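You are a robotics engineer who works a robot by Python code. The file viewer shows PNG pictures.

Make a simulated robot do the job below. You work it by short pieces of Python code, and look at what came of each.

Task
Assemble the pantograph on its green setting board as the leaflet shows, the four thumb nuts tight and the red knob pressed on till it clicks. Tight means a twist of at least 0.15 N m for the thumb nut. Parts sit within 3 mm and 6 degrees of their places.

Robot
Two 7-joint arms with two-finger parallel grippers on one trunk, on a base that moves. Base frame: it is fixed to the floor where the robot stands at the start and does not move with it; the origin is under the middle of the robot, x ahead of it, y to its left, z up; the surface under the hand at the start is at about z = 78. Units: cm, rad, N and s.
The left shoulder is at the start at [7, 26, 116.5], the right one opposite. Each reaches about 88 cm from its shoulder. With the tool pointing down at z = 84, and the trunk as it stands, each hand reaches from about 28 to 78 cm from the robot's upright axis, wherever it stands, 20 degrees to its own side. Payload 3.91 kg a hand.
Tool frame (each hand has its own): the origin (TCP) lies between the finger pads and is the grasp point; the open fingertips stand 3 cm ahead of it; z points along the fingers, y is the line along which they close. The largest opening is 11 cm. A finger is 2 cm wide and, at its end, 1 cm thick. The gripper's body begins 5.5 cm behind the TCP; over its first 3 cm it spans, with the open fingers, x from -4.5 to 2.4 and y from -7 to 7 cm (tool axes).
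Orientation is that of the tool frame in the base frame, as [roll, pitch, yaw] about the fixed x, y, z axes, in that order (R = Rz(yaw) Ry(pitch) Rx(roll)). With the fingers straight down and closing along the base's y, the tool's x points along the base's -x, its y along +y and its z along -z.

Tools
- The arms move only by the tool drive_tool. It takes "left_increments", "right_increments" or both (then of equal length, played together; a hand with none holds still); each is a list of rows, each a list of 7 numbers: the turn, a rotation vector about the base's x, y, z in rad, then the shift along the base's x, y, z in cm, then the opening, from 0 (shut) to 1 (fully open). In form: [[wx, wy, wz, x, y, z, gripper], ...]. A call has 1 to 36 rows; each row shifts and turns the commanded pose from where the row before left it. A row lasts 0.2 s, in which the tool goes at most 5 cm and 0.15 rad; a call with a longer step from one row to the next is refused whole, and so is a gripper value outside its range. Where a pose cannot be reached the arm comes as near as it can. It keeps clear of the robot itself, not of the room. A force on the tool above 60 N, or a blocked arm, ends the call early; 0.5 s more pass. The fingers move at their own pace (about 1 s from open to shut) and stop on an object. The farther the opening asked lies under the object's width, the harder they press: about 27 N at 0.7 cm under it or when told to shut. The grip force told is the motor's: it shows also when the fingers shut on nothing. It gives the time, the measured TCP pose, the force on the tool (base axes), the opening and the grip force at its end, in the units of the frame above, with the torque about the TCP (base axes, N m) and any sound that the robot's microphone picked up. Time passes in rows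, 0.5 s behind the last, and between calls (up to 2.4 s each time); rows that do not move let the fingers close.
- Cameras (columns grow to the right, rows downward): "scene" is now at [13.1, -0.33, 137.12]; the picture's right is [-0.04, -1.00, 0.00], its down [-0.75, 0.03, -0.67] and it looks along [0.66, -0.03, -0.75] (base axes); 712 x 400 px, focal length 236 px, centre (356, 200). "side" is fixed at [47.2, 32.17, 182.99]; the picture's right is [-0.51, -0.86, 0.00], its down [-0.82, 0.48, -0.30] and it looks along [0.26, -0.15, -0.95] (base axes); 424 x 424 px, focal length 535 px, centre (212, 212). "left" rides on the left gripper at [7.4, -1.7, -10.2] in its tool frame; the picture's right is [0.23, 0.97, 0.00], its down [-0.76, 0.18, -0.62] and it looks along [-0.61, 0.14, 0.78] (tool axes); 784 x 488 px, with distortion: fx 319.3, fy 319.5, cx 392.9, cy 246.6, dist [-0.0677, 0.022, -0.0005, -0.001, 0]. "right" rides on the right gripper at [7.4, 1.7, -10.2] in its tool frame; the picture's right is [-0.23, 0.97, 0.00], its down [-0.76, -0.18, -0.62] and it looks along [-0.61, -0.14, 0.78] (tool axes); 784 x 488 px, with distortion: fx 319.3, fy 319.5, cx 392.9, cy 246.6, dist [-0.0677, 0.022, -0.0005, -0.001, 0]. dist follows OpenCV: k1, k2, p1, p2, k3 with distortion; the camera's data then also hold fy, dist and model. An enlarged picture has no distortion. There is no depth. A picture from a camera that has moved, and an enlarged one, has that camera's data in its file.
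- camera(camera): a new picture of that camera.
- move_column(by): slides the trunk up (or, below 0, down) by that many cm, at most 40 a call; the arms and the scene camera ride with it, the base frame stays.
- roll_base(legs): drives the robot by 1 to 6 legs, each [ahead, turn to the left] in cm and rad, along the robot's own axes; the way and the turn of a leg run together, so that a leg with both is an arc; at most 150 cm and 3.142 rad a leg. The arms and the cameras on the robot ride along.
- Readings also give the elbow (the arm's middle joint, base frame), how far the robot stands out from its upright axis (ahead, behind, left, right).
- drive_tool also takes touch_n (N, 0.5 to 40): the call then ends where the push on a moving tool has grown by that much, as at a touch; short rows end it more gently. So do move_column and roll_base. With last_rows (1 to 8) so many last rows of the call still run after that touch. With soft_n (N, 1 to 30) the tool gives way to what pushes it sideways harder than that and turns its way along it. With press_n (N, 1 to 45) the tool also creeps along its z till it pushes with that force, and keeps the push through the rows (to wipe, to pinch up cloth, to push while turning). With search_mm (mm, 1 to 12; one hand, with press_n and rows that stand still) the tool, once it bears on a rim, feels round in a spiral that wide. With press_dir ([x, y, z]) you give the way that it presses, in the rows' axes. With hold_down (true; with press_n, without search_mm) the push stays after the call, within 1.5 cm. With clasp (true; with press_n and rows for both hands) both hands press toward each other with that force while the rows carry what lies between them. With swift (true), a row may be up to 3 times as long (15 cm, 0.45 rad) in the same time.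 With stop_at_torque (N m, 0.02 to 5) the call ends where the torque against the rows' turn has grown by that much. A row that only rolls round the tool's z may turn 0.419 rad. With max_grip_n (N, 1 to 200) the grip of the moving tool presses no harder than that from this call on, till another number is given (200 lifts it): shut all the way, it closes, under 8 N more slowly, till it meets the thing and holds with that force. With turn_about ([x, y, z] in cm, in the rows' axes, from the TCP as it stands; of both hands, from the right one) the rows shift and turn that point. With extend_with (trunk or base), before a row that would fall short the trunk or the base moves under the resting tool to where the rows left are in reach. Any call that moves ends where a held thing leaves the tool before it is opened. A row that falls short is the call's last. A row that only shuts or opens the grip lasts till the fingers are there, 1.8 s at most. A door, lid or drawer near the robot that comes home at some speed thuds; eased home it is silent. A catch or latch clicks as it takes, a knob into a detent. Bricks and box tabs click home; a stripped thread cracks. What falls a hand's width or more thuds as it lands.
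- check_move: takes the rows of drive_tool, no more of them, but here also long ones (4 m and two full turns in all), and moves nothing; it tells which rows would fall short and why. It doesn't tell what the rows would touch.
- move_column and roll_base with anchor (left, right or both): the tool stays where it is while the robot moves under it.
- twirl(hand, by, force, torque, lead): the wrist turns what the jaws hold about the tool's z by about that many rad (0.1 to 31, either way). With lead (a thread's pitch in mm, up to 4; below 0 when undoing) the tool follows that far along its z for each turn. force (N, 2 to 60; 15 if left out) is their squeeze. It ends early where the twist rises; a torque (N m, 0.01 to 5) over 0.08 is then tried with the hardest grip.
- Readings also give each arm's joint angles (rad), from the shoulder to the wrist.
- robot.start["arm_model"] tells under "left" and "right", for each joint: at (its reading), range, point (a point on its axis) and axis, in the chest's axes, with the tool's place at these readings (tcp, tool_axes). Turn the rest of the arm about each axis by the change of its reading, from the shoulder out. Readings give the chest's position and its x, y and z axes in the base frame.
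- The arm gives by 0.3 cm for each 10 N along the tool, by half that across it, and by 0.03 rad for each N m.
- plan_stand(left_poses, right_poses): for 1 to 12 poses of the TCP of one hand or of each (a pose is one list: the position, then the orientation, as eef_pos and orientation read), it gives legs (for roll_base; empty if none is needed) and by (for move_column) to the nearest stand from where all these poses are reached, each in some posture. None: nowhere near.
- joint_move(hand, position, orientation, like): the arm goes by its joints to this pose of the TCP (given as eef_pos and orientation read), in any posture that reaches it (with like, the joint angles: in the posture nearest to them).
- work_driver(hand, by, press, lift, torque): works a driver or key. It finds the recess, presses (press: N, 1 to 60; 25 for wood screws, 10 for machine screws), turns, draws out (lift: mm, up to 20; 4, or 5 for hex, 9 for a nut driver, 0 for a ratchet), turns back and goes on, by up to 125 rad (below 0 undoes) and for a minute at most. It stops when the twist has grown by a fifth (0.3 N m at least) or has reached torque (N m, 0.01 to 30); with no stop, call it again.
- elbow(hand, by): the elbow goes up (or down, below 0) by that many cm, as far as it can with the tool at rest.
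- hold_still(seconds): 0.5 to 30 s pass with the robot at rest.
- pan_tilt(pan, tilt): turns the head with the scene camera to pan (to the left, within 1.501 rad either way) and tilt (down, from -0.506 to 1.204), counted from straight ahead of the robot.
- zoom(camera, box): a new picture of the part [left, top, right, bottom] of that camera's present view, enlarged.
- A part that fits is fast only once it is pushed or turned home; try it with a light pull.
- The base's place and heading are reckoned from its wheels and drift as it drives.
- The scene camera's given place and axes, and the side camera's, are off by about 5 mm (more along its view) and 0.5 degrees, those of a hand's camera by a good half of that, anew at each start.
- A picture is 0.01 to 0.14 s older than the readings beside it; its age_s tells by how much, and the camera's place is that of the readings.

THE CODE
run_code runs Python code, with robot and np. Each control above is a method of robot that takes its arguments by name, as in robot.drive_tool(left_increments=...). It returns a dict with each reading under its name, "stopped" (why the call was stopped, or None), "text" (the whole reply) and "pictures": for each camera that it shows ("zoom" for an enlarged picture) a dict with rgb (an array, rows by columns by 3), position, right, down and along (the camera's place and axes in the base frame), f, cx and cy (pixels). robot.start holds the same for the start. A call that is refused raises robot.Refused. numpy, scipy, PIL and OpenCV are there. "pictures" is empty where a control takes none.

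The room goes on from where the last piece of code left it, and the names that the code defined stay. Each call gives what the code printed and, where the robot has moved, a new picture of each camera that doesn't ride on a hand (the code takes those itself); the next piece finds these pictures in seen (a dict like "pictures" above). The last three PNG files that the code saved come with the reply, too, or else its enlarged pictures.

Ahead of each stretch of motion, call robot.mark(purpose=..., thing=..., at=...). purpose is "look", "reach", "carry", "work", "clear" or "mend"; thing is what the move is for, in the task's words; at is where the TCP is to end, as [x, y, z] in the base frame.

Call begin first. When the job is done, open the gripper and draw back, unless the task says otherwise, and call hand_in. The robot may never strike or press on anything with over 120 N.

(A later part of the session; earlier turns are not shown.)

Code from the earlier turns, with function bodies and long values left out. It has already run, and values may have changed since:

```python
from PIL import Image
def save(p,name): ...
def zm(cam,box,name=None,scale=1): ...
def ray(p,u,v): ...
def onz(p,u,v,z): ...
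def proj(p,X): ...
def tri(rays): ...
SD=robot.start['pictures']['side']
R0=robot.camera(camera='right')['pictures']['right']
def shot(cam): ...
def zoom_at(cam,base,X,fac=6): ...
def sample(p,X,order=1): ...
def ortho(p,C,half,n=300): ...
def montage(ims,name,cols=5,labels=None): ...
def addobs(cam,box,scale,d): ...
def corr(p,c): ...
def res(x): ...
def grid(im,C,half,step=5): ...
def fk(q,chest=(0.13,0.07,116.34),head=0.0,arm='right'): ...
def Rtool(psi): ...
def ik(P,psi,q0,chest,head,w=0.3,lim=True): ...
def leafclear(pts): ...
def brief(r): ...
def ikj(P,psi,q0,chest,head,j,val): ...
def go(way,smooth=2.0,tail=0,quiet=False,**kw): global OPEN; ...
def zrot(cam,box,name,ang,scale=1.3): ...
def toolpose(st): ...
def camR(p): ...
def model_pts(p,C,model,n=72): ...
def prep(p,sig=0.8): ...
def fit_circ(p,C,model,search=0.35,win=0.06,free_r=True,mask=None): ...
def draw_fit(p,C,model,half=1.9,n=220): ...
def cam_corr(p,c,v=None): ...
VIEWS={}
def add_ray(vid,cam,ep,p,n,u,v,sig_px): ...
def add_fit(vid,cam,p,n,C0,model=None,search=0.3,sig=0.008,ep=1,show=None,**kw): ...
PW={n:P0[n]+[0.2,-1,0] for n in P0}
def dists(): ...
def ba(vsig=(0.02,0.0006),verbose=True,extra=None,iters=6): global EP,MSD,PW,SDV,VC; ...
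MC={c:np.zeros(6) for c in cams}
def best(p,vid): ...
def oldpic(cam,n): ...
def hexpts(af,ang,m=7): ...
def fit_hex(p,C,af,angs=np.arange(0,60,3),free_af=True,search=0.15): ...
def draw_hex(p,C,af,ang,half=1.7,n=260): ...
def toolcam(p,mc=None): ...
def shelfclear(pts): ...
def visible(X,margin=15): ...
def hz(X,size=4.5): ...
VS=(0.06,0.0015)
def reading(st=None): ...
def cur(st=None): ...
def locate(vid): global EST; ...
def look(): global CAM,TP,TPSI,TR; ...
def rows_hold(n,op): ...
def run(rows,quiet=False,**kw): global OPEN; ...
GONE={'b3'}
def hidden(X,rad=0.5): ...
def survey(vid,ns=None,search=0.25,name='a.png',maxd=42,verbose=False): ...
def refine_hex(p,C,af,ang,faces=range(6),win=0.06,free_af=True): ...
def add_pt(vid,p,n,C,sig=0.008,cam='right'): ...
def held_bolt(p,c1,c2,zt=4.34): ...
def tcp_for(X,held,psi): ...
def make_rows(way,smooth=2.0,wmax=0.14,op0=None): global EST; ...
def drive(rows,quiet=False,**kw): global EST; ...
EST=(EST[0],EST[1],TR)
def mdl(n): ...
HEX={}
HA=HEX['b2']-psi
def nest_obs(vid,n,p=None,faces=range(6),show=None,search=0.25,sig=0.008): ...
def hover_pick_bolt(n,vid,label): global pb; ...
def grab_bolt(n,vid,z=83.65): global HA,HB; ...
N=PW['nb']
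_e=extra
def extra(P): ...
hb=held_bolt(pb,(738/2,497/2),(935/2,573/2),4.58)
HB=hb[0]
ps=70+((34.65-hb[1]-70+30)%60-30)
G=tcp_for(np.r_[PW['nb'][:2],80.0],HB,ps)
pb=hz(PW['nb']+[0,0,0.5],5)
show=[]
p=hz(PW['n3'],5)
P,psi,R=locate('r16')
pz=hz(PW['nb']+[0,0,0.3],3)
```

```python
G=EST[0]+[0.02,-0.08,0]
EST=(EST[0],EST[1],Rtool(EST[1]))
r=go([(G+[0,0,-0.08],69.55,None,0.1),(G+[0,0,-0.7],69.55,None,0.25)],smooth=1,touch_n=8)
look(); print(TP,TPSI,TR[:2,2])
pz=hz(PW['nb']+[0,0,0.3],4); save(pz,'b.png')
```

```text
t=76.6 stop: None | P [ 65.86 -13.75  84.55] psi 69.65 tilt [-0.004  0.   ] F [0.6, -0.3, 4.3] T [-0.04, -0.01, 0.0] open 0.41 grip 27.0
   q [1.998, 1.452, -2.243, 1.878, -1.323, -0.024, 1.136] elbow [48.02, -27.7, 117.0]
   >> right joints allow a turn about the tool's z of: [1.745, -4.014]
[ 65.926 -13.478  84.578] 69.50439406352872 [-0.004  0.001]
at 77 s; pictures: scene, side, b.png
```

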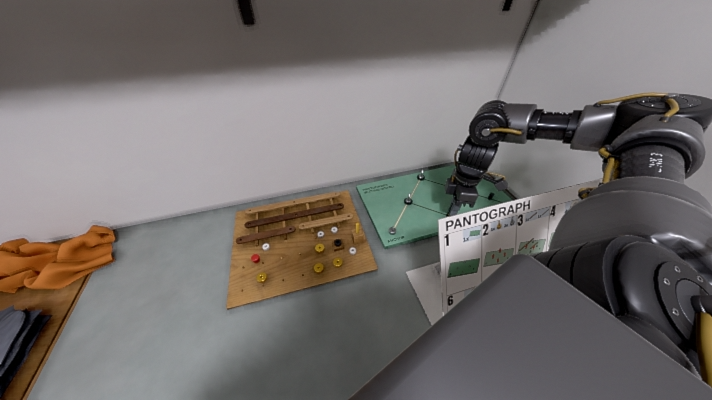

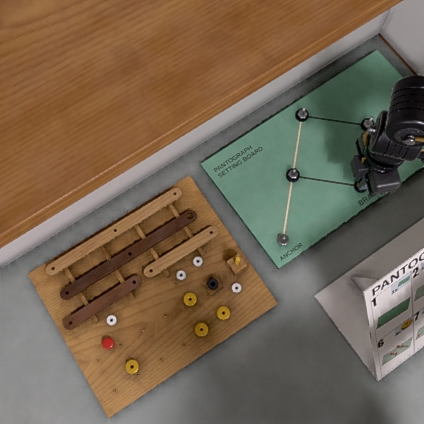

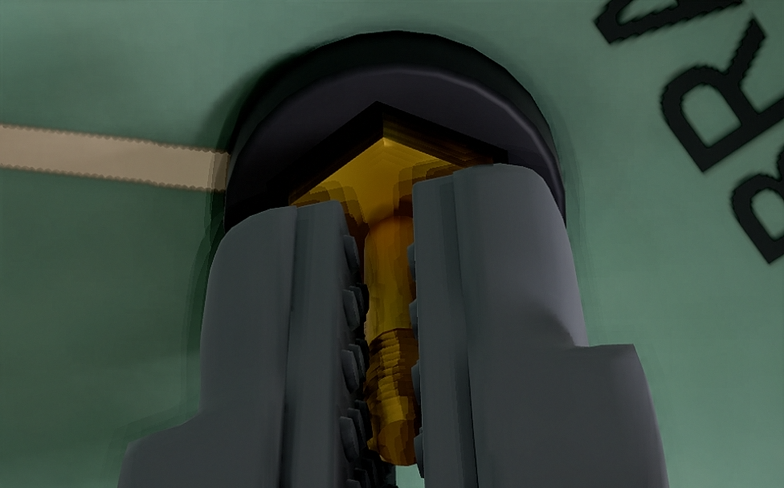

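```python
P=EST[0].copy()
robot.mark(purpose='clear',thing='brass bolt in its nest',at=[P[0],P[1],P[2]+5])
run(rows_hold(1,2.0),quiet=True)
r=robot.move_column(by=5); ST=r; brief(r); print(r['chest position'],r['chest axes'])
EST=(P+[0,0,5],EST[1],EST[2]); CH=tuple(r['chest position'])
def barmid(a,b):
    d=PW[b]-PW[a]; return (PW[a]+PW[b])/2,np.degrees(np.arctan2(d[1],d[0]))
M,ang=barmid('SLl','SLr'); ps=ang+180; print(M,ang)
robot.mark(purpose='reach',thing='short light bar',at=[M[0],M[1],82.95])
r=go([((67,-8,91),74,None,4),((M[0]-0.3,M[1]-3,91),ps,3.7,4.6),((M[0],M[1],89.5),ps,None,3),((M[0],M[1],87),ps,None,2)],smooth=2.5)
save(look(),'a.png'); Z=survey('r17',name='c.png',verbose=True); ba(vsig=VS,extra=extra,verbose=1); locate('r17')
```

```text
t=79.0 stop: None | P [ 65.96 -13.57  89.51] psi 69.65 tilt [-0.006  0.001] F [0.6, 0.2, 0.5] T [-0.02, 0.0, 0.0] open 2.03 grip 0.0
   q [2.002, 1.452, -2.244, 1.876, -1.326, -0.021, 1.136] elbow [48.32, -27.72, 121.72]
[12.01, 26.24, 120.85] [[0.9307, 0.3658, -0.0002], [-0.3658, 0.9307, 0.0], [0.0002, 0.0, 1.0]]
[72.384 24.704 80.547] -86.9650282155712
t=82.3 stop: None | P [72.34 24.73 87.06] psi 92.97 tilt [-0.009 -0.004] F [0.1, -0.2, 0.2] T [-0.02, -0.02, -0.04] open 3.7 grip 0.1
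   q [1.681, 0.45, -2.073, 1.562, -1.122, 0.11, 1.431] elbow [65.82, 4.36, 123.27]
   >> right joints allow a turn about the tool's z of: [1.571, -4.538]
LDr [0.014 0.088] [0.676] 0.002 
LLr [0.023 0.084] [0.348] 0.001 
SLl [0.013 0.111] [0.357] 0.003 
nutA [-0.046  0.12 ] [0.359 1.178] 0.0099 
nutB [-0.046  0.126] [0.354 1.208] 0.0074 
nutC [-0.024  0.126] [0.351 1.216] 0.0087 
sp2 [-0.002  0.094] [0.336 0.897] 0.002 
holder [0.006 0.09 ] [0.485 1.042] 0.0026 REJECT
right mount [-0.2741, 0.0754, 0.3097, -0.0024, 0.002, -0.0029] +- [0.0639, 0.1093, 0.1071, 0.0007, 0.0008, 0.0008] epoch [ 0.627 -0.902  0.093  0.     0.001 -0.01 ]
r17 7 rms 0.39 vc [ 0.001 -0.081 -0.019] [ 0.115 -0.397 -0.965]
located [72.359 24.807 87.121] psi 92.95 tilt [-0.007 -0.005] | plan-loc [ 0.02 -0.1  -0.12] 0.09 read-loc [-0.02 -0.08 -0.06] 0.02 cam-loc [0.01 0.08 0.04] -0.03
at 82 s; pictures: scene, side, a.png, c.png
```

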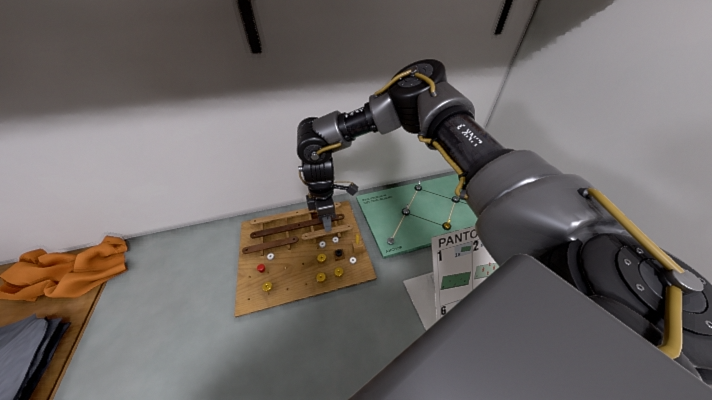

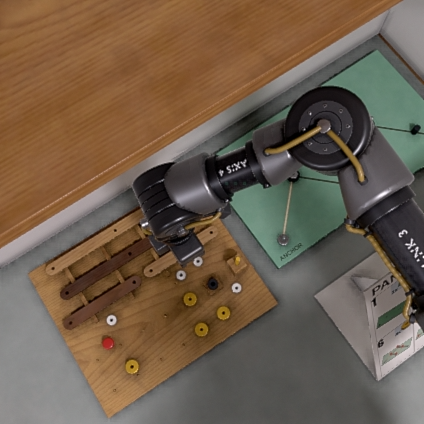

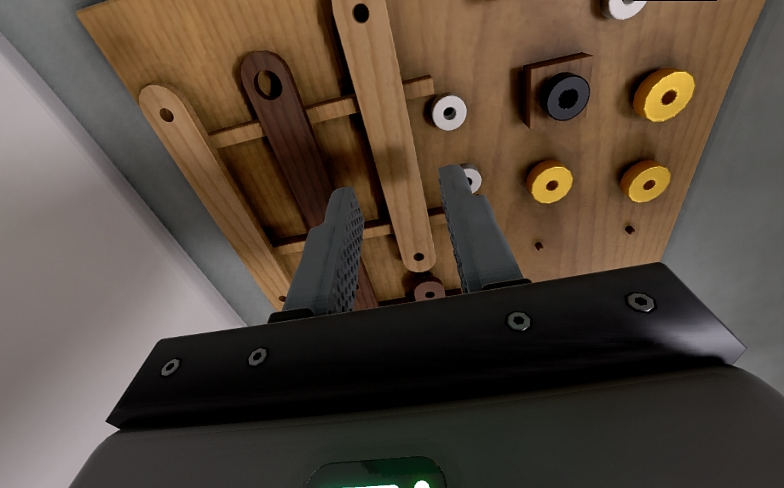

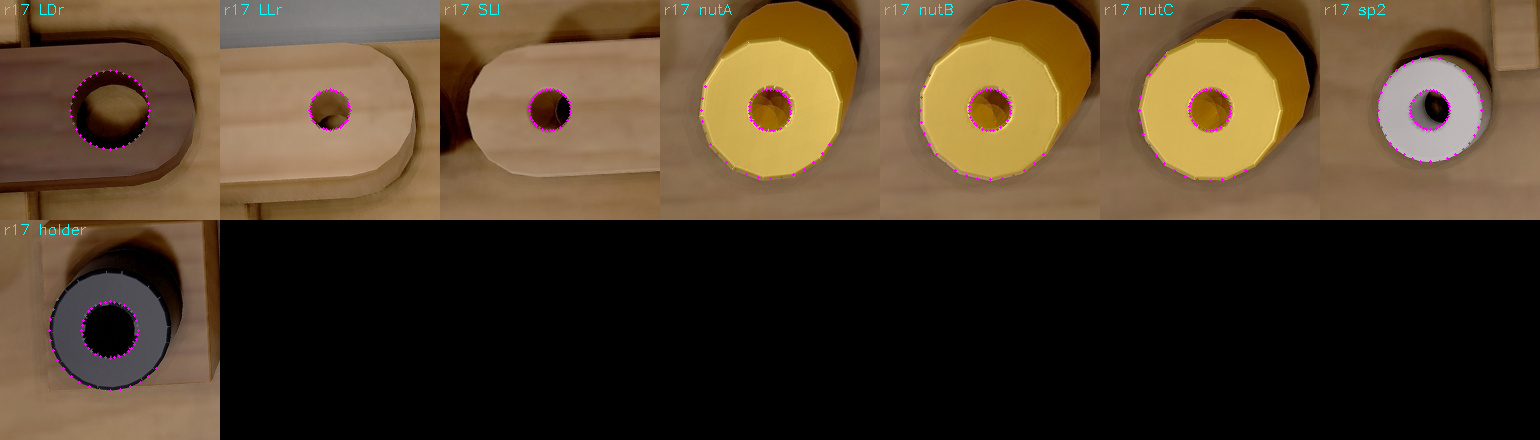

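```python
M,ang=barmid('SLl','SLr'); ps=ang+180
r=run(np.r_[make_rows([((M[0],M[1],82.92),ps,3.3,1.6)],2),rows_hold(1,3.3),rows_hold(1,0)])
GONE|={'SLl','SLr'}
save(look(),'a.png'); Z=survey('r18',name=None); ba(vsig=VS,extra=extra,verbose=1); P,psi,R=locate('r18')
def held_circ(Xt,model,search=0.25,size=3.5,show=None,**kw):
    """fit a circle of the held part in the tool frame (z as given)"""
    Xw=TP+TR@np.array(Xt); p=hz(Xw,size); q=toolcam(p)
    F=np.diag([1.,-1,-1]); q['position']=F@q['position']
    for k in('right','down','along'): q[k]=F@q[k]
    C,rr,e=fit_circ(q,F@np.array(Xt,float),model,search=search,**kw)
    if show is not None: show.append(draw_fit(q,C,[(r_,m[1],m[2]) for r_,m in zip(rr,model)]))
    return F@C,rr,e
HR=R.T@(PW['SLr']-P); HL=R.T@(PW['SLl']-P); print(HR,HL); show=[]
print(held_circ(HR,mdl('SLr'),show=show),held_circ(HL,mdl('SLr'),show=show)); montage(show,'b.png')
```

```text
t=84.2 stop: None | P [72.5  24.59 82.94] psi 93.08 tilt [-0.003 -0.   ] F [0.3, 1.2, 0.2] T [-0.04, 0.0, 0.01] open 2.21 grip 27.2
   q [1.618, 0.431, -2.122, 1.515, -1.042, 0.072, 1.414] elbow [65.91, 5.14, 121.39]
   >> right joints allow a turn about the tool's z of: [1.745, -4.538]
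holder [-0.035 -0.035] [0.454 1.021] 0.0115 REJECT
right mount [-0.2764, 0.0768, 0.3118, -0.0023, 0.0019, -0.0028] +- [0.0638, 0.1092, 0.107, 0.0006, 0.0008, 0.0008] epoch [ 0.627 -0.9    0.095  0.     0.001 -0.01 ]
r18 6 rms 0.23 vc [-0.006  0.016  0.049] [ 0.207 -0.787  0.87 ]
located [72.409 24.689 82.94 ] psi 92.91 tilt [0.    0.001] | plan-loc [-0.03  0.03 -0.02] 0.12 read-loc [ 0.09 -0.1   0.  ] 0.17 cam-loc [-0.02 -0.04  0.03] 0.07
[6.977 0.014 2.378] [-7.021  0.043  2.399]
(array([6.973, 0.043, 2.378]), array([0.318]), 0.005987766218421452) (array([-7.021, -0.15 ,  2.399]), array([0.361]), 0.02658212673154288)
at 84 s; pictures: scene, side, a.png, b.png
```

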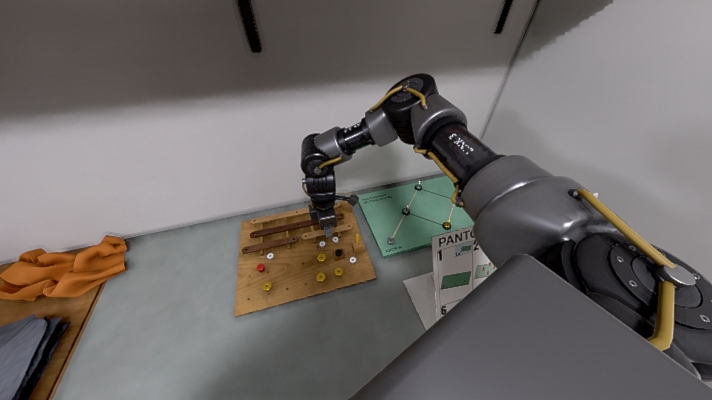

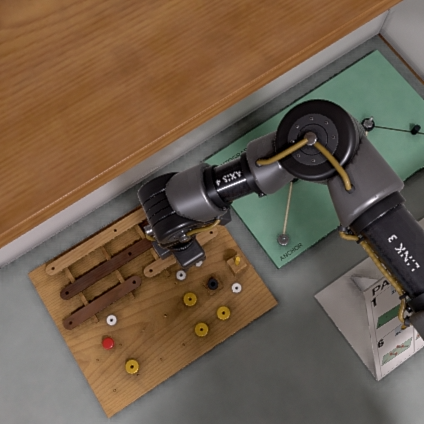

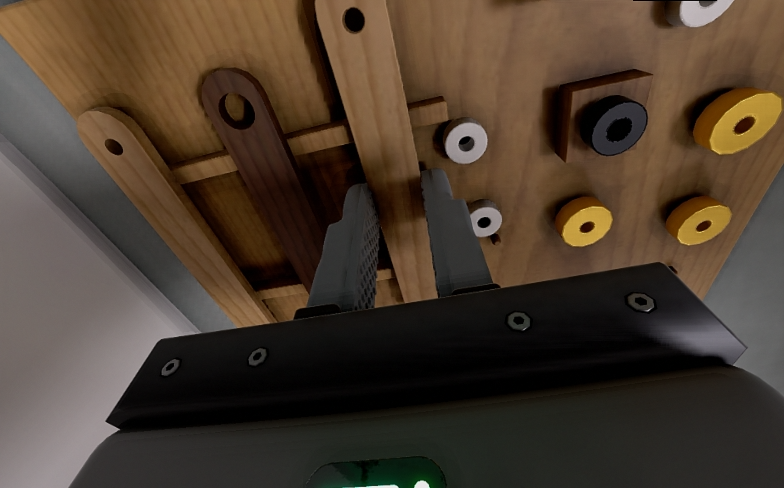

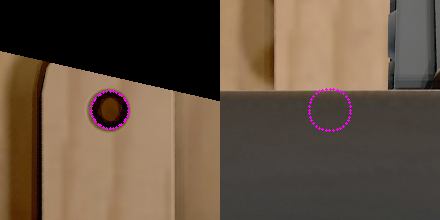

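```python
HR=np.array([6.975,0.03,2.38]); HL=np.array([-7.025,0.035,2.39])
def bar_goal(a,b,Ha,Hb,zt):
    """TCP and psi that put held holes Ha,Hb over pins a,b; zt: TCP height"""
    d=np.array(b)[:2]-np.array(a)[:2]; h=(Rtool(0)@(Hb-Ha))[:2]; psi=np.degrees(np.arctan2(d[1],d[0])-np.arctan2(h[1],h[0]))%360
    G=(np.array(a)+np.array(b))/2-Rtool(psi)@((Ha+Hb)/2); G[2]=zt; return G,psi
G,ps=bar_goal(PW['nb'],PW['n3'],HL,HR,87.6); print(G,ps); P,psi,_=EST
robot.mark(purpose='carry',thing='short light bar onto the brass and right bolts',at=[G[0],G[1],83.9])
r=go([((P[0],P[1],88),psi,None,2.2),((73.5,17,91.5),psi+4,None,3.5),((G[0]+0.3,G[1]+3,91),ps,None,4.2),((G[0],G[1],90),ps,None,2.5),(G,ps,None,1.3)],smooth=2.5)
save(look(),'a.png'); S=shot('scene'); zb=zoom_at('scene',cam_corr(S,MC['scene']),[71.2,-18.2,83],5); Image.fromarray(zb['rgb']).resize((1424,800),Image.LANCZOS).save('b.png')
ph=hz(TP+TR@HR,4); save(ph,'c.png')
```

```text
[ 71.217 -18.226  87.6  ] 139.11144005701073
t=88.4 stop: None | P [ 71.14 -18.41  87.5 ] psi 139.03 tilt [-0.002 -0.002] F [-0.1, -0.2, -0.3] T [0.0, -0.01, -0.04] open 2.21 grip 27.4
   q [1.864, 1.379, -2.218, 1.546, -1.215, 0.065, -0.323] elbow [50.25, -26.17, 122.07]
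   >> right joints allow a turn about the tool's z of: [3.316, -2.618]
at 88 s; pictures: scene, side, a.png, b.png, c.png
```

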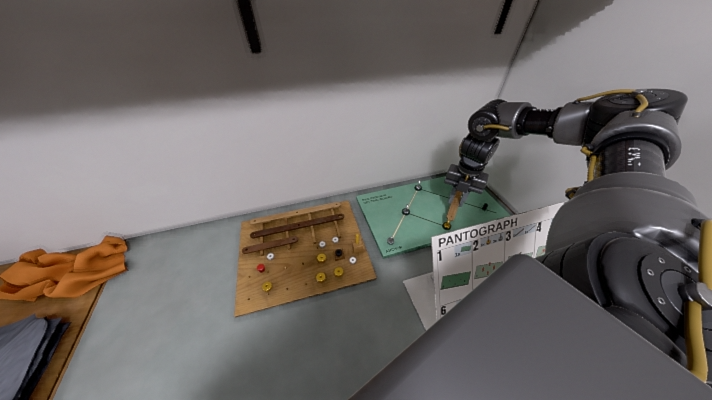

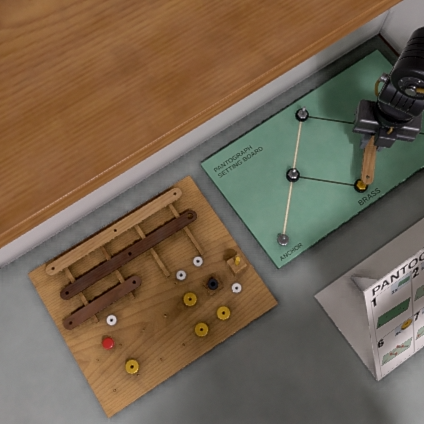

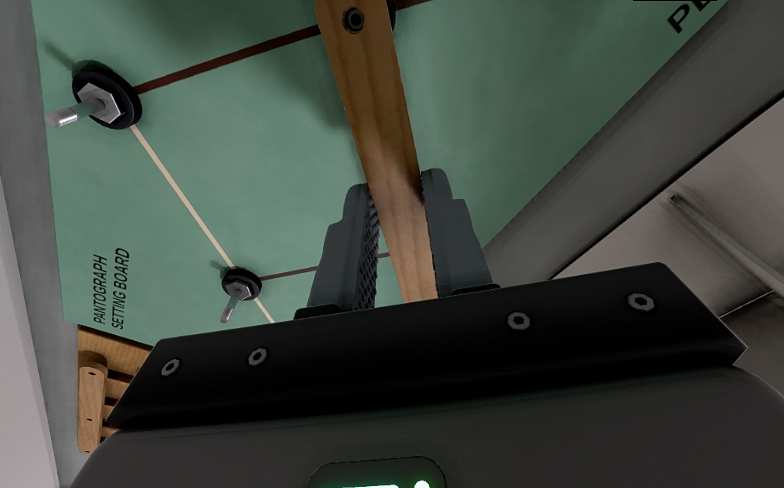

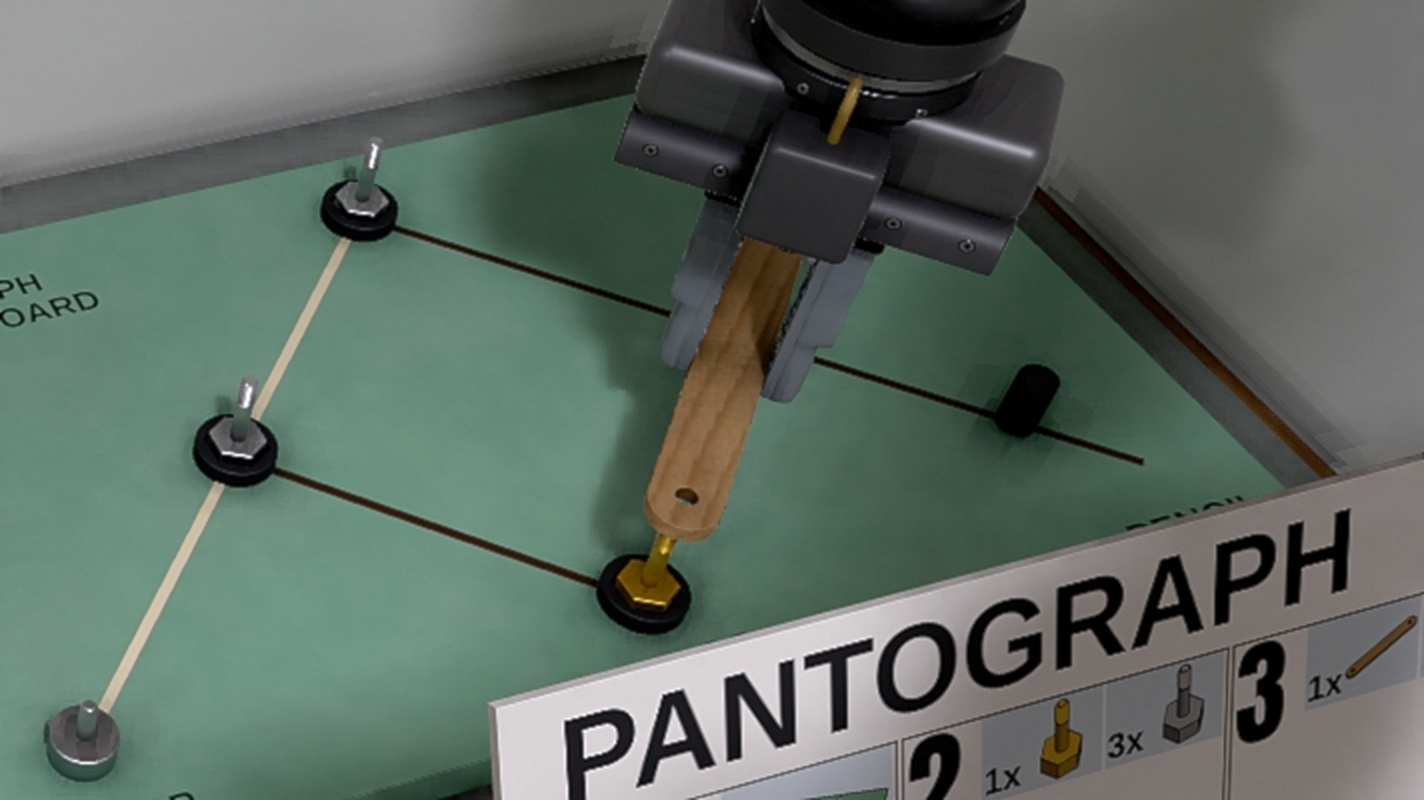

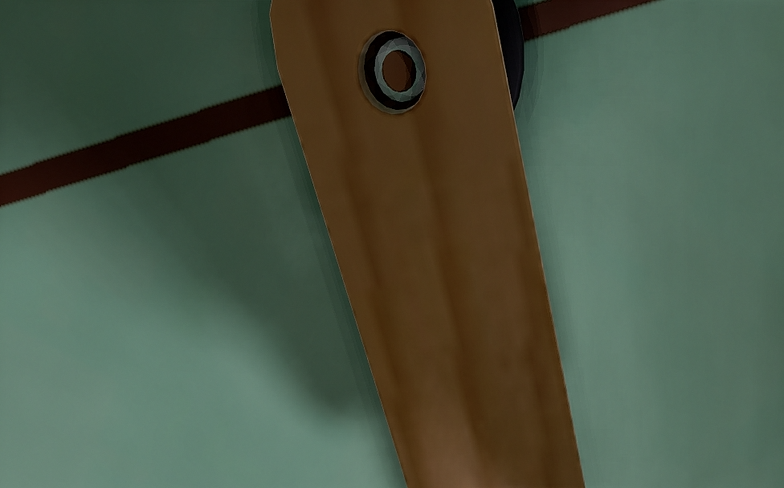

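```python
NEST=[(1.41,-0.02,'far'),(1.41,-0.7,'near')]
def tipfit(vid,n,show,cam='right',p=None,search=0.2,ep=1):
    C0=PW[n].copy()
    p=p or hz(C0,2.5)
    pc=cam_corr(p,MC[cam])
    # tip flat plus the far rim of the chamfer
    model=[(0.197,0,'all')]
    C,rr,e=add_fit(vid,cam,p,n,C0,model=model,search=search,show=show,sig=0.012,ep=ep)
    bad=e>0.008 or abs(rr[0]-0.197)>0.02
    print(n,(C-PW[n])[:2],rr,round(e,4),'REJECT' if bad else '')
    if bad: VIEWS[vid]['obs'].pop(n)
show=[]
for n in ('n1','n2','nb'): PW['t_'+n]=np.r_[PW[n][:2],PW['t_n3'][2]]
for n in ('t_n3','t_n2','t_n1'): tipfit('r19',n,show)
for n in ('n1','n2'): print(n,add_fit('r19','right',hz(PW[n],5),n,PW[n],model=NEST,search=0.25,show=show,sig=0.02))
ba(vsig=VS,extra=extra,verbose=1); P,psi,R=locate('r19')
print([ (n,PW['t_'+n]-PW[n]) for n in('n1','n2','n3')])
sh=[]; print(held_circ(HR,[(0.357,0,'all')],show=sh,search=0.1,win=0.025))
print('right hole - pin',(P+R@HR-PW['t_n3']),'left hole - nest',(P+R@HL-PW['nb']))
zs=best(zoom_at('side',best(SD,'side0'),np.r_[PW['nb'][:2],83],6),'side0')
C,rr,e=fit_circ(zs,P+R@HL,[(0.35,0,'all')],search=0.3); print('side: left hole',C-(P+R@HL),rr,e); sh.append(draw_fit(zs,C,[(0.35,0,'all')]))
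C,rr,e=fit_circ(zs,PW['nb'],[(1.41,-0.7,'near')],search=0.3,free_r=False); print('side: nest',C-PW['nb'],rr,e); sh.append(draw_fit(zs,C,[(1.41,-0.7,'near')]))
montage([s[0] for s in show]+sh,'a.png',8); Image.fromarray(zs['rgb']).resize((848,848),Image.LANCZOS).save('b.png')
```

```text
t_n3 [-0.1   -0.005] [0.196] 0.001 
t_n2 [-0.12  -0.039] [0.198] 0.0016 
t_n1 [-0.061 -0.084] [0.196] 0.0016 
n1 (array([74.747, -3.008, 80.731]), array([1.418, 1.423]), 0.006593832363566608)
n2 (array([ 85.295, -12.114,  80.729]), array([1.41 , 1.435]), 0.0041497774130746104)
right mount [-0.2703, 0.0396, 0.2923, -0.0024, 0.0016, -0.0026] +- [0.0486, 0.0958, 0.1046, 0.0006, 0.0007, 0.0007] epoch [ 0.637 -0.933  0.089  0.     0.001 -0.01 ]
r19 5 rms 0.27 vc [-0.021  0.013 -0.05 ] [-0.55  -0.827 -0.343]
located [ 71.149 -18.292  87.634] psi 139.03 tilt [-0.001  0.001] | plan-loc [ 0.07  0.07 -0.03] 0.09 read-loc [-0.01 -0.12 -0.13] 0.01 cam-loc [-0.03 -0.01 -0.05] 0.01
[('n1', array([0.018, 0.008, 3.192])), ('n2', array([-0.006,  0.012,  3.195])), ('n3', array([0.001, 0.011, 3.188]))]
(array([7.008, 0.03 , 2.38 ]), array([0.342]), 0.009535534443505822)
right hole - pin [-0.049 -0.047  1.338] left hole - nest [-0.037 -0.024  4.524]
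side: left hole [0.058 0.016 0.   ] [0.36] 0.0035530838256083008
side: nest [0.015 0.023 0.   ] [1.41] 0.006017265041897271
at 88 s; pictures: a.png, b.png
```

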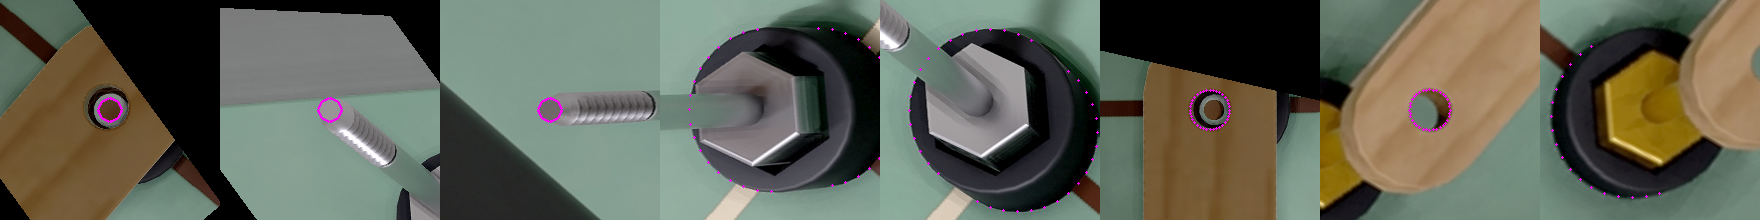

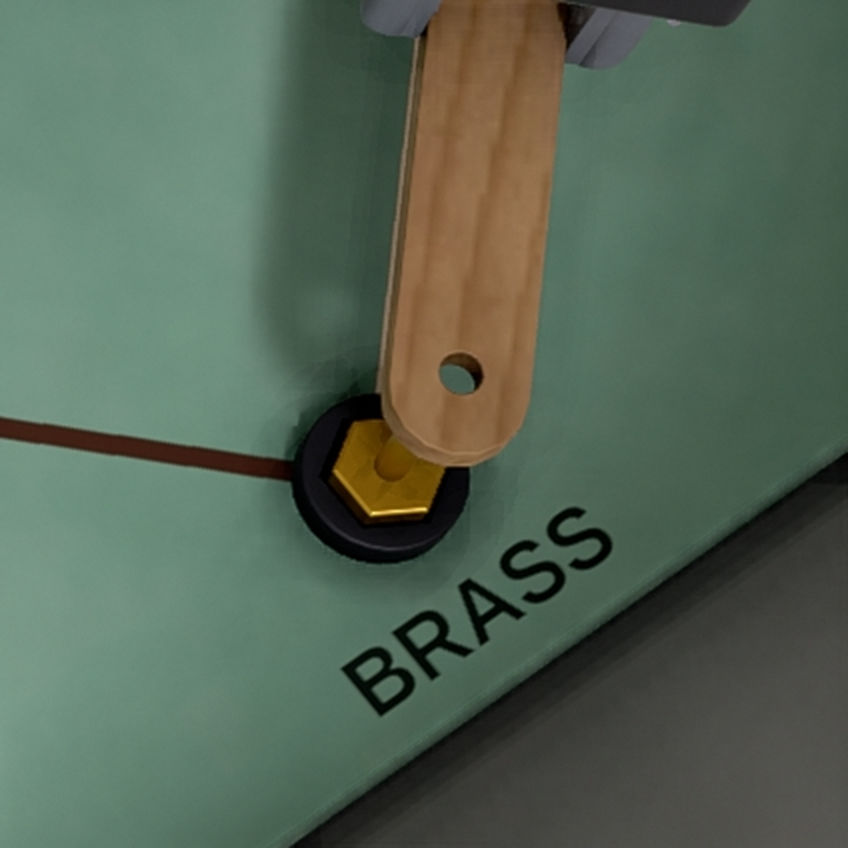

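```python
P,psi,_=EST; G=P+[0.03,0.04,0]; EST=(P,psi,Rtool(psi))
r=go([((G[0],G[1],86.6),psi+0.03,None,0.3),((G[0],G[1],84.5),psi+0.03,None,0.5),((G[0],G[1],83.8),psi+0.03,None,0.25)],smooth=1.5,touch_n=5)
save(look(),'a.png'); print(TP,TPSI,TR[:2,2]); S=shot('scene'); zb=zoom_at('scene',cam_corr(S,MC['scene']),[71.2,-18.2,83],6); Image.fromarray(zb['rgb']).resize((1424,800),Image.LANCZOS).save('b.png')
```

```text
t=91.0 stop: None | P [ 71.23 -18.43  83.74] psi 139.03 tilt [-0. -0.] F [0.1, 0.0, 1.0] T [0.06, 0.07, 0.04] open 2.21 grip 26.9
   q [1.731, 1.354, -2.192, 1.511, -1.11, 0.061, -0.323] elbow [51.25, -25.43, 120.63]
   >> right joints allow a turn about the tool's z of: [3.316, -2.618]
[ 71.191 -18.329  83.895] 139.04590032062006 [-0.003  0.002]
at 91 s; pictures: scene, side, a.png, b.png
```

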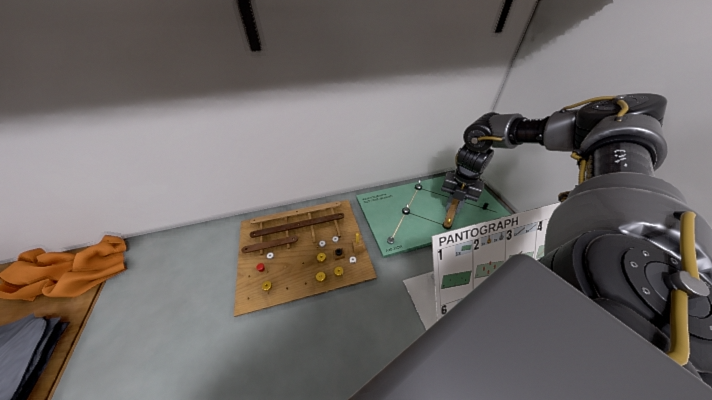

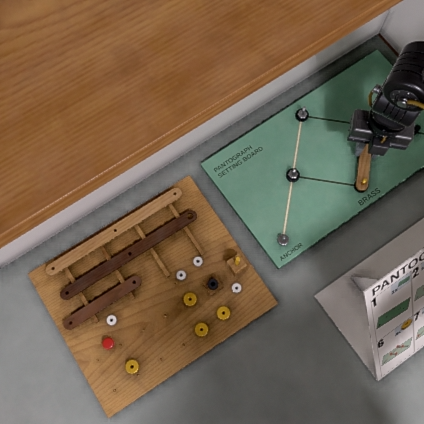

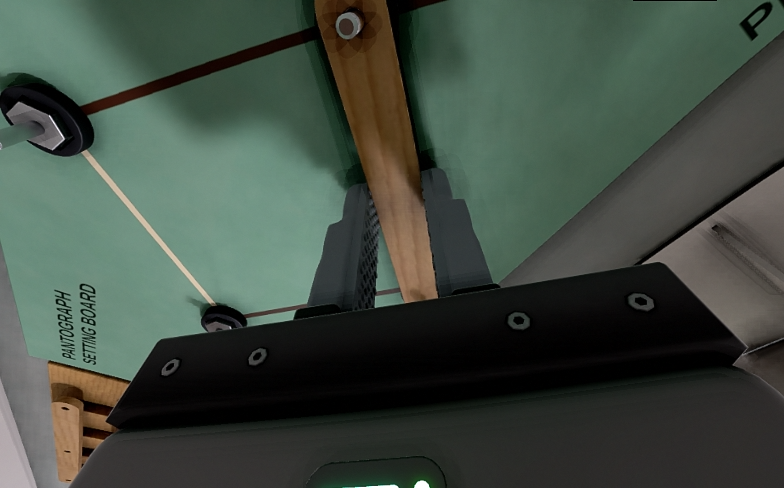

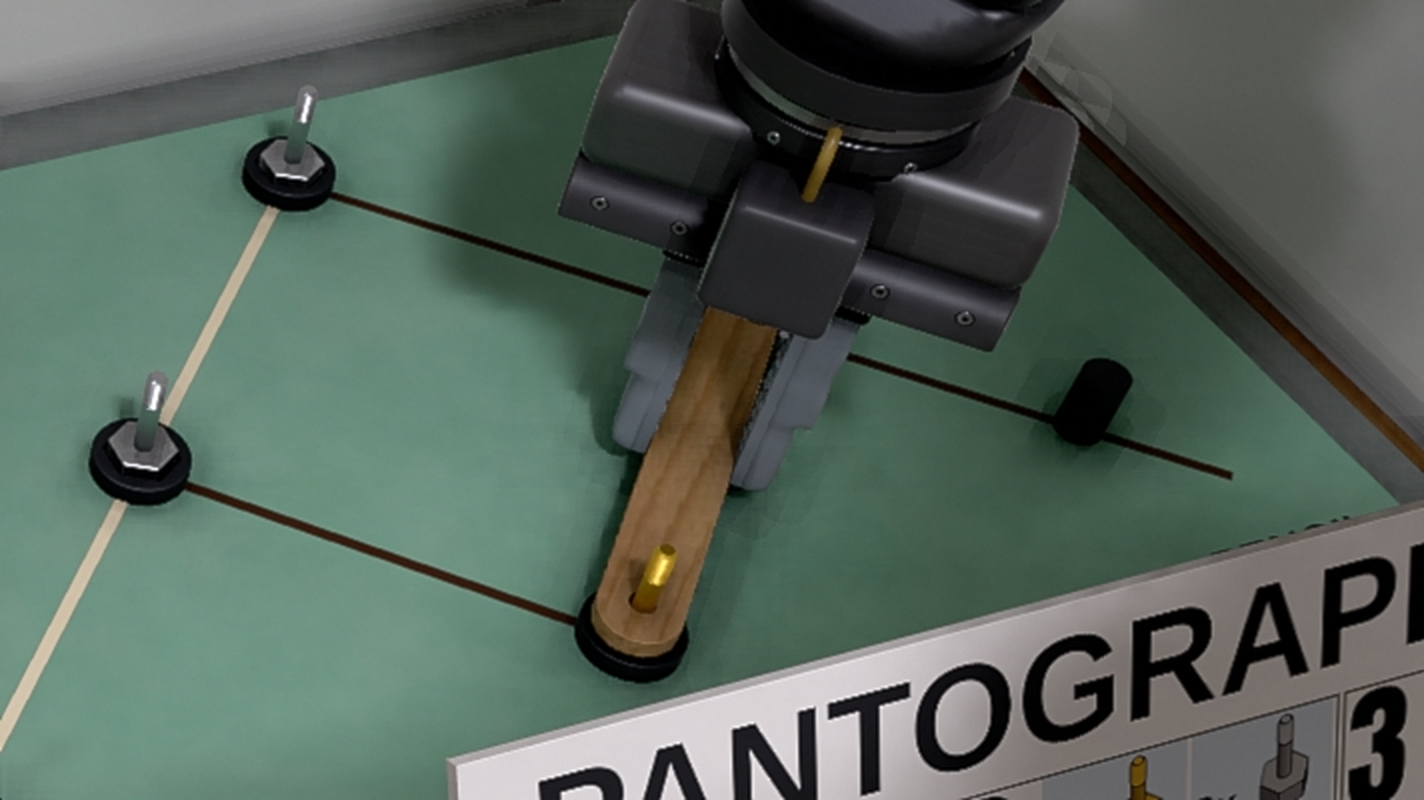

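```python
def viewcam(vid):
    V=VIEWS[vid]; q=dict(R0); q['position']=V['pos']; q['right'],q['down'],q['along']=V['R'].T; return best(q,vid)
def plane(vid,a,b):
    q=viewcam(vid); o,d1=ray(q,*a); _,d2=ray(q,*b); n=np.cross(d1,d2); return o,n/np.linalg.norm(n)
for vid,a,b in [('r9',(224,2),(341,280)),('r17',(0,42),(250,322)),('r7',(0,83),(222,330)),('r6',(12,3),(272,322))]:
    q=viewcam(vid); print(vid,[[onz(q,*x,z)[:2] for x in(a,b)] for z in(78.2,78.5)])
print(PW['trayA'],PW['trayD'],PW['boardB'],PW['LLm'])
# hand's size from the scene picture
q=cam_corr(zb,MC['scene']); Pn,Rn=TP,TR
for nme,X in dict(rail1=(-2.4,5.5,-5.6),rail2=(-2.4,-5.5,-5.6),h1=(-2.4,5.7,-7.6),h2=(-2.4,-5.7,-7.6),h3=(2.4,5.7,-11.5),h4=(-2.4,-5.7,-11.5)).items(): print(nme,proj(q,Pn+Rn@np.array(X))*2)
```

```text
r9 [[array([ 93.539, -20.649]), array([92.262,  0.103])], [array([ 93.41 , -20.631]), array([92.152, -0.181])]]
r17 [[array([91.413, 15.552]), array([88.715, 38.828])], [array([91.097, 15.583]), array([88.442, 38.491])]]
r7 [[array([91.421, 12.361]), array([89.753, 36.138])], [array([91.067, 12.364]), array([89.423, 35.783])]]
r6 [[array([ 93.039, -13.585]), array([90.561, 13.372])], [array([ 92.756, -13.537]), array([90.314, 13.021])]]
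[54.383 13.526 78.742] [86.179 15.166 78.791] [87.153 12.014 79.587] [82.747 33.957 80.552]
rail1 [992.035 358.909]
rail2 [558.459 219.421]
h1 [1029.736  305.55 ]
h2 [570.293 161.084]
h3 [1115.91    75.215]
h4 [610.19   45.651]
at 91 s; pictures: none, as the robot has not moved
```

```python
P,psi,_=EST; M,ang=barmid('LLl','LLr'); ps=ang+180; print(M,ang)
robot.mark(purpose='clear',thing='short light bar',at=[P[0],P[1],89])
run(rows_hold(1,3.5),quiet=True)
robot.mark(purpose='reach',thing='long light bar',at=[M[0],M[1],82.95])
r=go([((P[0],P[1],88.5),psi,None,2.5),((72.5,-11,90.5),130,None,4),((79.5,24,90.5),ps,None,4.7),((M[0]-0.4,M[1],89.5),ps,None,3.5),((M[0],M[1],87),ps,None,1.5)],smooth=2.5)
save(look(),'a.png'); Z=survey('r20',name='c.png',verbose=True); ba(vsig=VS,extra=extra,verbose=1); locate('r20')
```

```text
[82.744 33.959 80.554] -86.9660333342071
t=95.9 stop: None | P [82.72 33.97 86.91] psi 93.54 tilt [ 0.002 -0.004] F [0.2, 0.5, 0.4] T [-0.01, 0.0, -0.01] open 3.48 grip 0.1
   q [1.545, -0.03, -2.231, 0.489, -1.199, 0.555, 0.944] elbow [61.78, 21.67, 117.85]
   >> right joints allow a turn about the tool's z of: [2.094, -4.363]
LDm [-0.092 -0.082] [0.347] 0.0011 
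LLm [-0.116 -0.075] [0.346] 0.001 
SDr [-0.064 -0.086] [0.368] 0.0036 
sp4 [-0.073 -0.088] [0.335 0.893] 0.0017 
right mount [-0.273, 0.0389, 0.2946, -0.0023, 0.0019, -0.0026] +- [0.0485, 0.0958, 0.1045, 0.0006, 0.0007, 0.0007] epoch [ 0.636 -0.936  0.088  0.     0.001 -0.01 ]
r20 4 rms 0.41 vc [-0.069  0.081  0.008] [-0.029 -0.628 -0.366]
located [82.737 34.01  87.037] psi 93.49 tilt [ 0.003 -0.002] | plan-loc [ 0.01 -0.05 -0.04] -0.46 read-loc [-0.02 -0.04 -0.13] 0.05 cam-loc [-0.09 -0.05 -0.04] 0.01
at 96 s; pictures: scene, side, a.png, c.png
```

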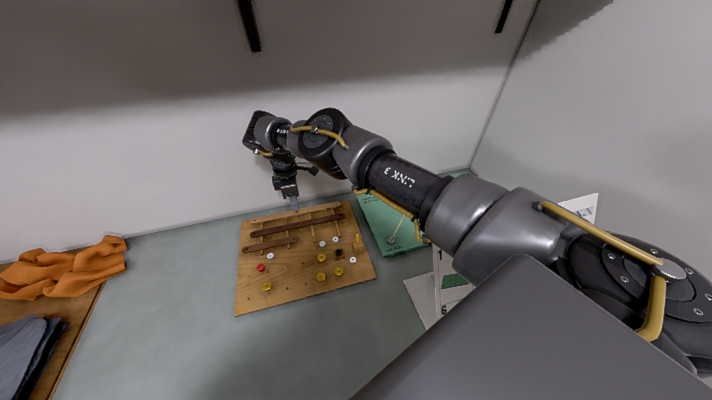

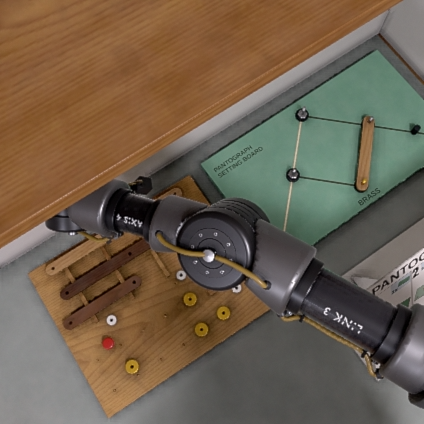

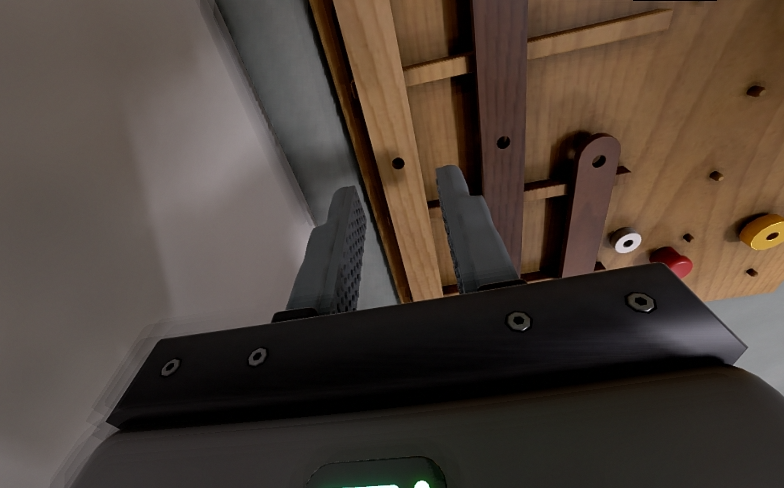

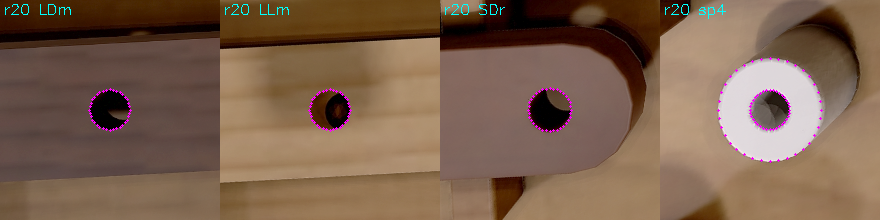

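```python
M,ang=barmid('LLl','LLr'); ps=ang+180
rows=np.r_[make_rows([((M[0],M[1],82.95),ps+0.15,3.2,1.6)],2),rows_hold(1,3.2),rows_hold(1,0)]
c=robot.check_move(right_increments=rows.tolist()); print(c['text']); assert 'every row' in c['text']
r=run(rows)
GONE|={'LLl','LLm','LLr'}
save(look(),'a.png'); Z=survey('r21',name=None); ba(vsig=VS,extra=extra,verbose=1); P,psi,R=locate('r21')
def held_bar_line(zt,xs):
    out=[]
    for x in xs:
        p=hz(TP+TR@np.array([x,0,zt]),4.5); q=prep(toolcam(p),1.0); ys=[]
        for s in(-1,1):
            t=np.linspace(-0.2,0.2,161); X=np.zeros((15,161,3)); X[...,0]=x+np.linspace(-.5,.5,15)[:,None]; X[...,1]=s*1.2+t; X[...,2]=zt
            G=np.linalg.norm((sample(q,X+[0,.012,0])-sample(q,X-[0,.012,0])).mean(0),axis=-1); k=G.argmax(); W=np.clip(G-0.6*G[k],0,None)*(abs(t-t[k])<0.03); ys.append(s*1.2+(W*t).sum()/W.sum())
        out.append((x,np.mean(ys),ys[1]-ys[0]))
    out=np.array(out); print(out); k=np.polyfit(out[:,0],out[:,1],1); return k
H={n:R.T@(PW[n]-P) for n in('LLl','LLm','LLr')}; print(H); show=[]
print(held_circ(H['LLm'],mdl('LLm'),show=show)); montage(show,'b.png'); print(held_bar_line(H['LLm'][2],[6.5,5,3.5,2,-3,-5]))
```

```text
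every row is in reach
t=97.9 stop: None | P [82.85 33.87 82.72] psi 92.85 tilt [-0.003  0.003] F [-0.6, -0.6, 0.7] T [0.03, -0.01, 0.03] open 2.27 grip 26.4
   q [1.459, -0.077, -2.367, 0.38, -1.089, 0.663, 0.995] elbow [60.64, 22.81, 114.62]
   >> right joints allow a turn about the tool's z of: [2.094, -4.189]
right mount [-0.2702, 0.0361, 0.2962, -0.0023, 0.0015, -0.0024] +- [0.0485, 0.0958, 0.1045, 0.0006, 0.0007, 0.0007] epoch [ 0.638 -0.934  0.088  0.     0.001 -0.01 ]
r21 2 rms 0.42 vc [0.123 0.018 0.037] [-0.109  0.301 -0.089]
located [82.83  33.943 82.939] psi 92.87 tilt [-0.002  0.004] | plan-loc [-0.1   0.01  0.01] 0.32 read-loc [ 0.02 -0.07 -0.22] -0.02 cam-loc [ 0.12 -0.06  0.02] -0.01
{'LLl': array([-13.997,   0.112,   2.452]), 'LLm': array([0.006, 0.077, 2.393]), 'LLr': array([14.006,  0.038,  2.338])}
(array([0.014, 0.028, 2.393]), array([0.348]), 0.001007464386190916)
[[ 6.5    0.011  2.325]
 [ 5.     0.016  2.322]
 [ 3.5    0.02   2.319]
 [ 2.     0.025  2.319]
 [-3.    -0.049  2.137]
 [-5.    -0.022  2.172]]
[ 0.005 -0.007]
at 98 s; pictures: scene, side, a.png, b.png
```

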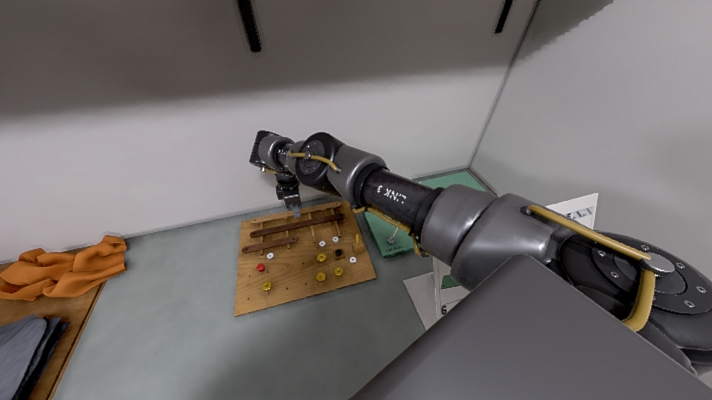

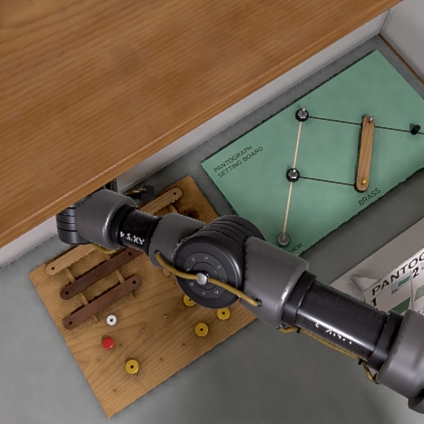

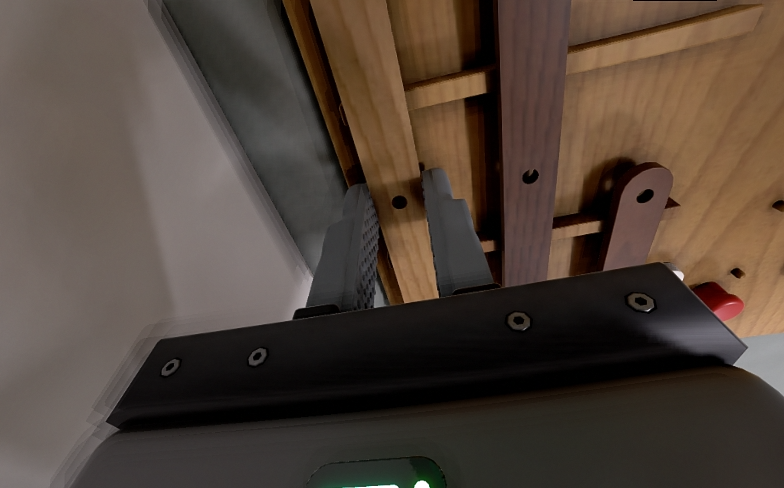

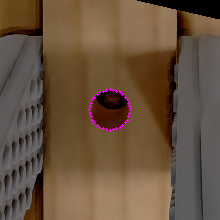

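```python
HL=np.array([-13.99,0.07,2.45]); HM=np.array([0.01,0.03,2.39]); HR=np.array([14.01,-0.01,2.34])
G,ps=bar_goal(PW['anchor'],PW['n2'],HL,HR,87.6); print(G,ps); P,psi,_=EST
robot.mark(purpose='carry',thing='long light bar onto the anchor, left and far bolts',at=[G[0],G[1],83.95])
r=go([((P[0]-0.1,P[1],86),psi,None,1.8),((80,30,91.3),psi,None,3),((75.5,13,91.5),115,None,4),((G[0],G[1]+1,91),ps,None,3.5),((G[0],G[1],89.8),ps,None,2),(G,ps,None,1.2)],smooth=2.5)
save(look(),'a.png'); S=shot('scene'); zb=zoom_at('scene',cam_corr(S,MC['scene']),[73,-3,83],5); Image.fromarray(zb['rgb']).resize((1424,800),Image.LANCZOS).save('b.png')
```

```text
[74.826 -2.902 87.6  ] 138.91355818670974
t=102.0 stop: None | P [74.89 -3.05 87.37] psi 139.26 tilt [ 0.005 -0.001] F [-0.9, -0.8, -0.6] T [0.01, -0.02, 0.02] open 2.24 grip 26.5
   q [1.777, 1.063, -2.164, 1.641, -1.15, 0.066, 0.079] elbow [58.68, -17.57, 123.57]
   >> right joints allow a turn about the tool's z of: [2.967, -3.142]
at 102 s; pictures: scene, side, a.png, b.png
```

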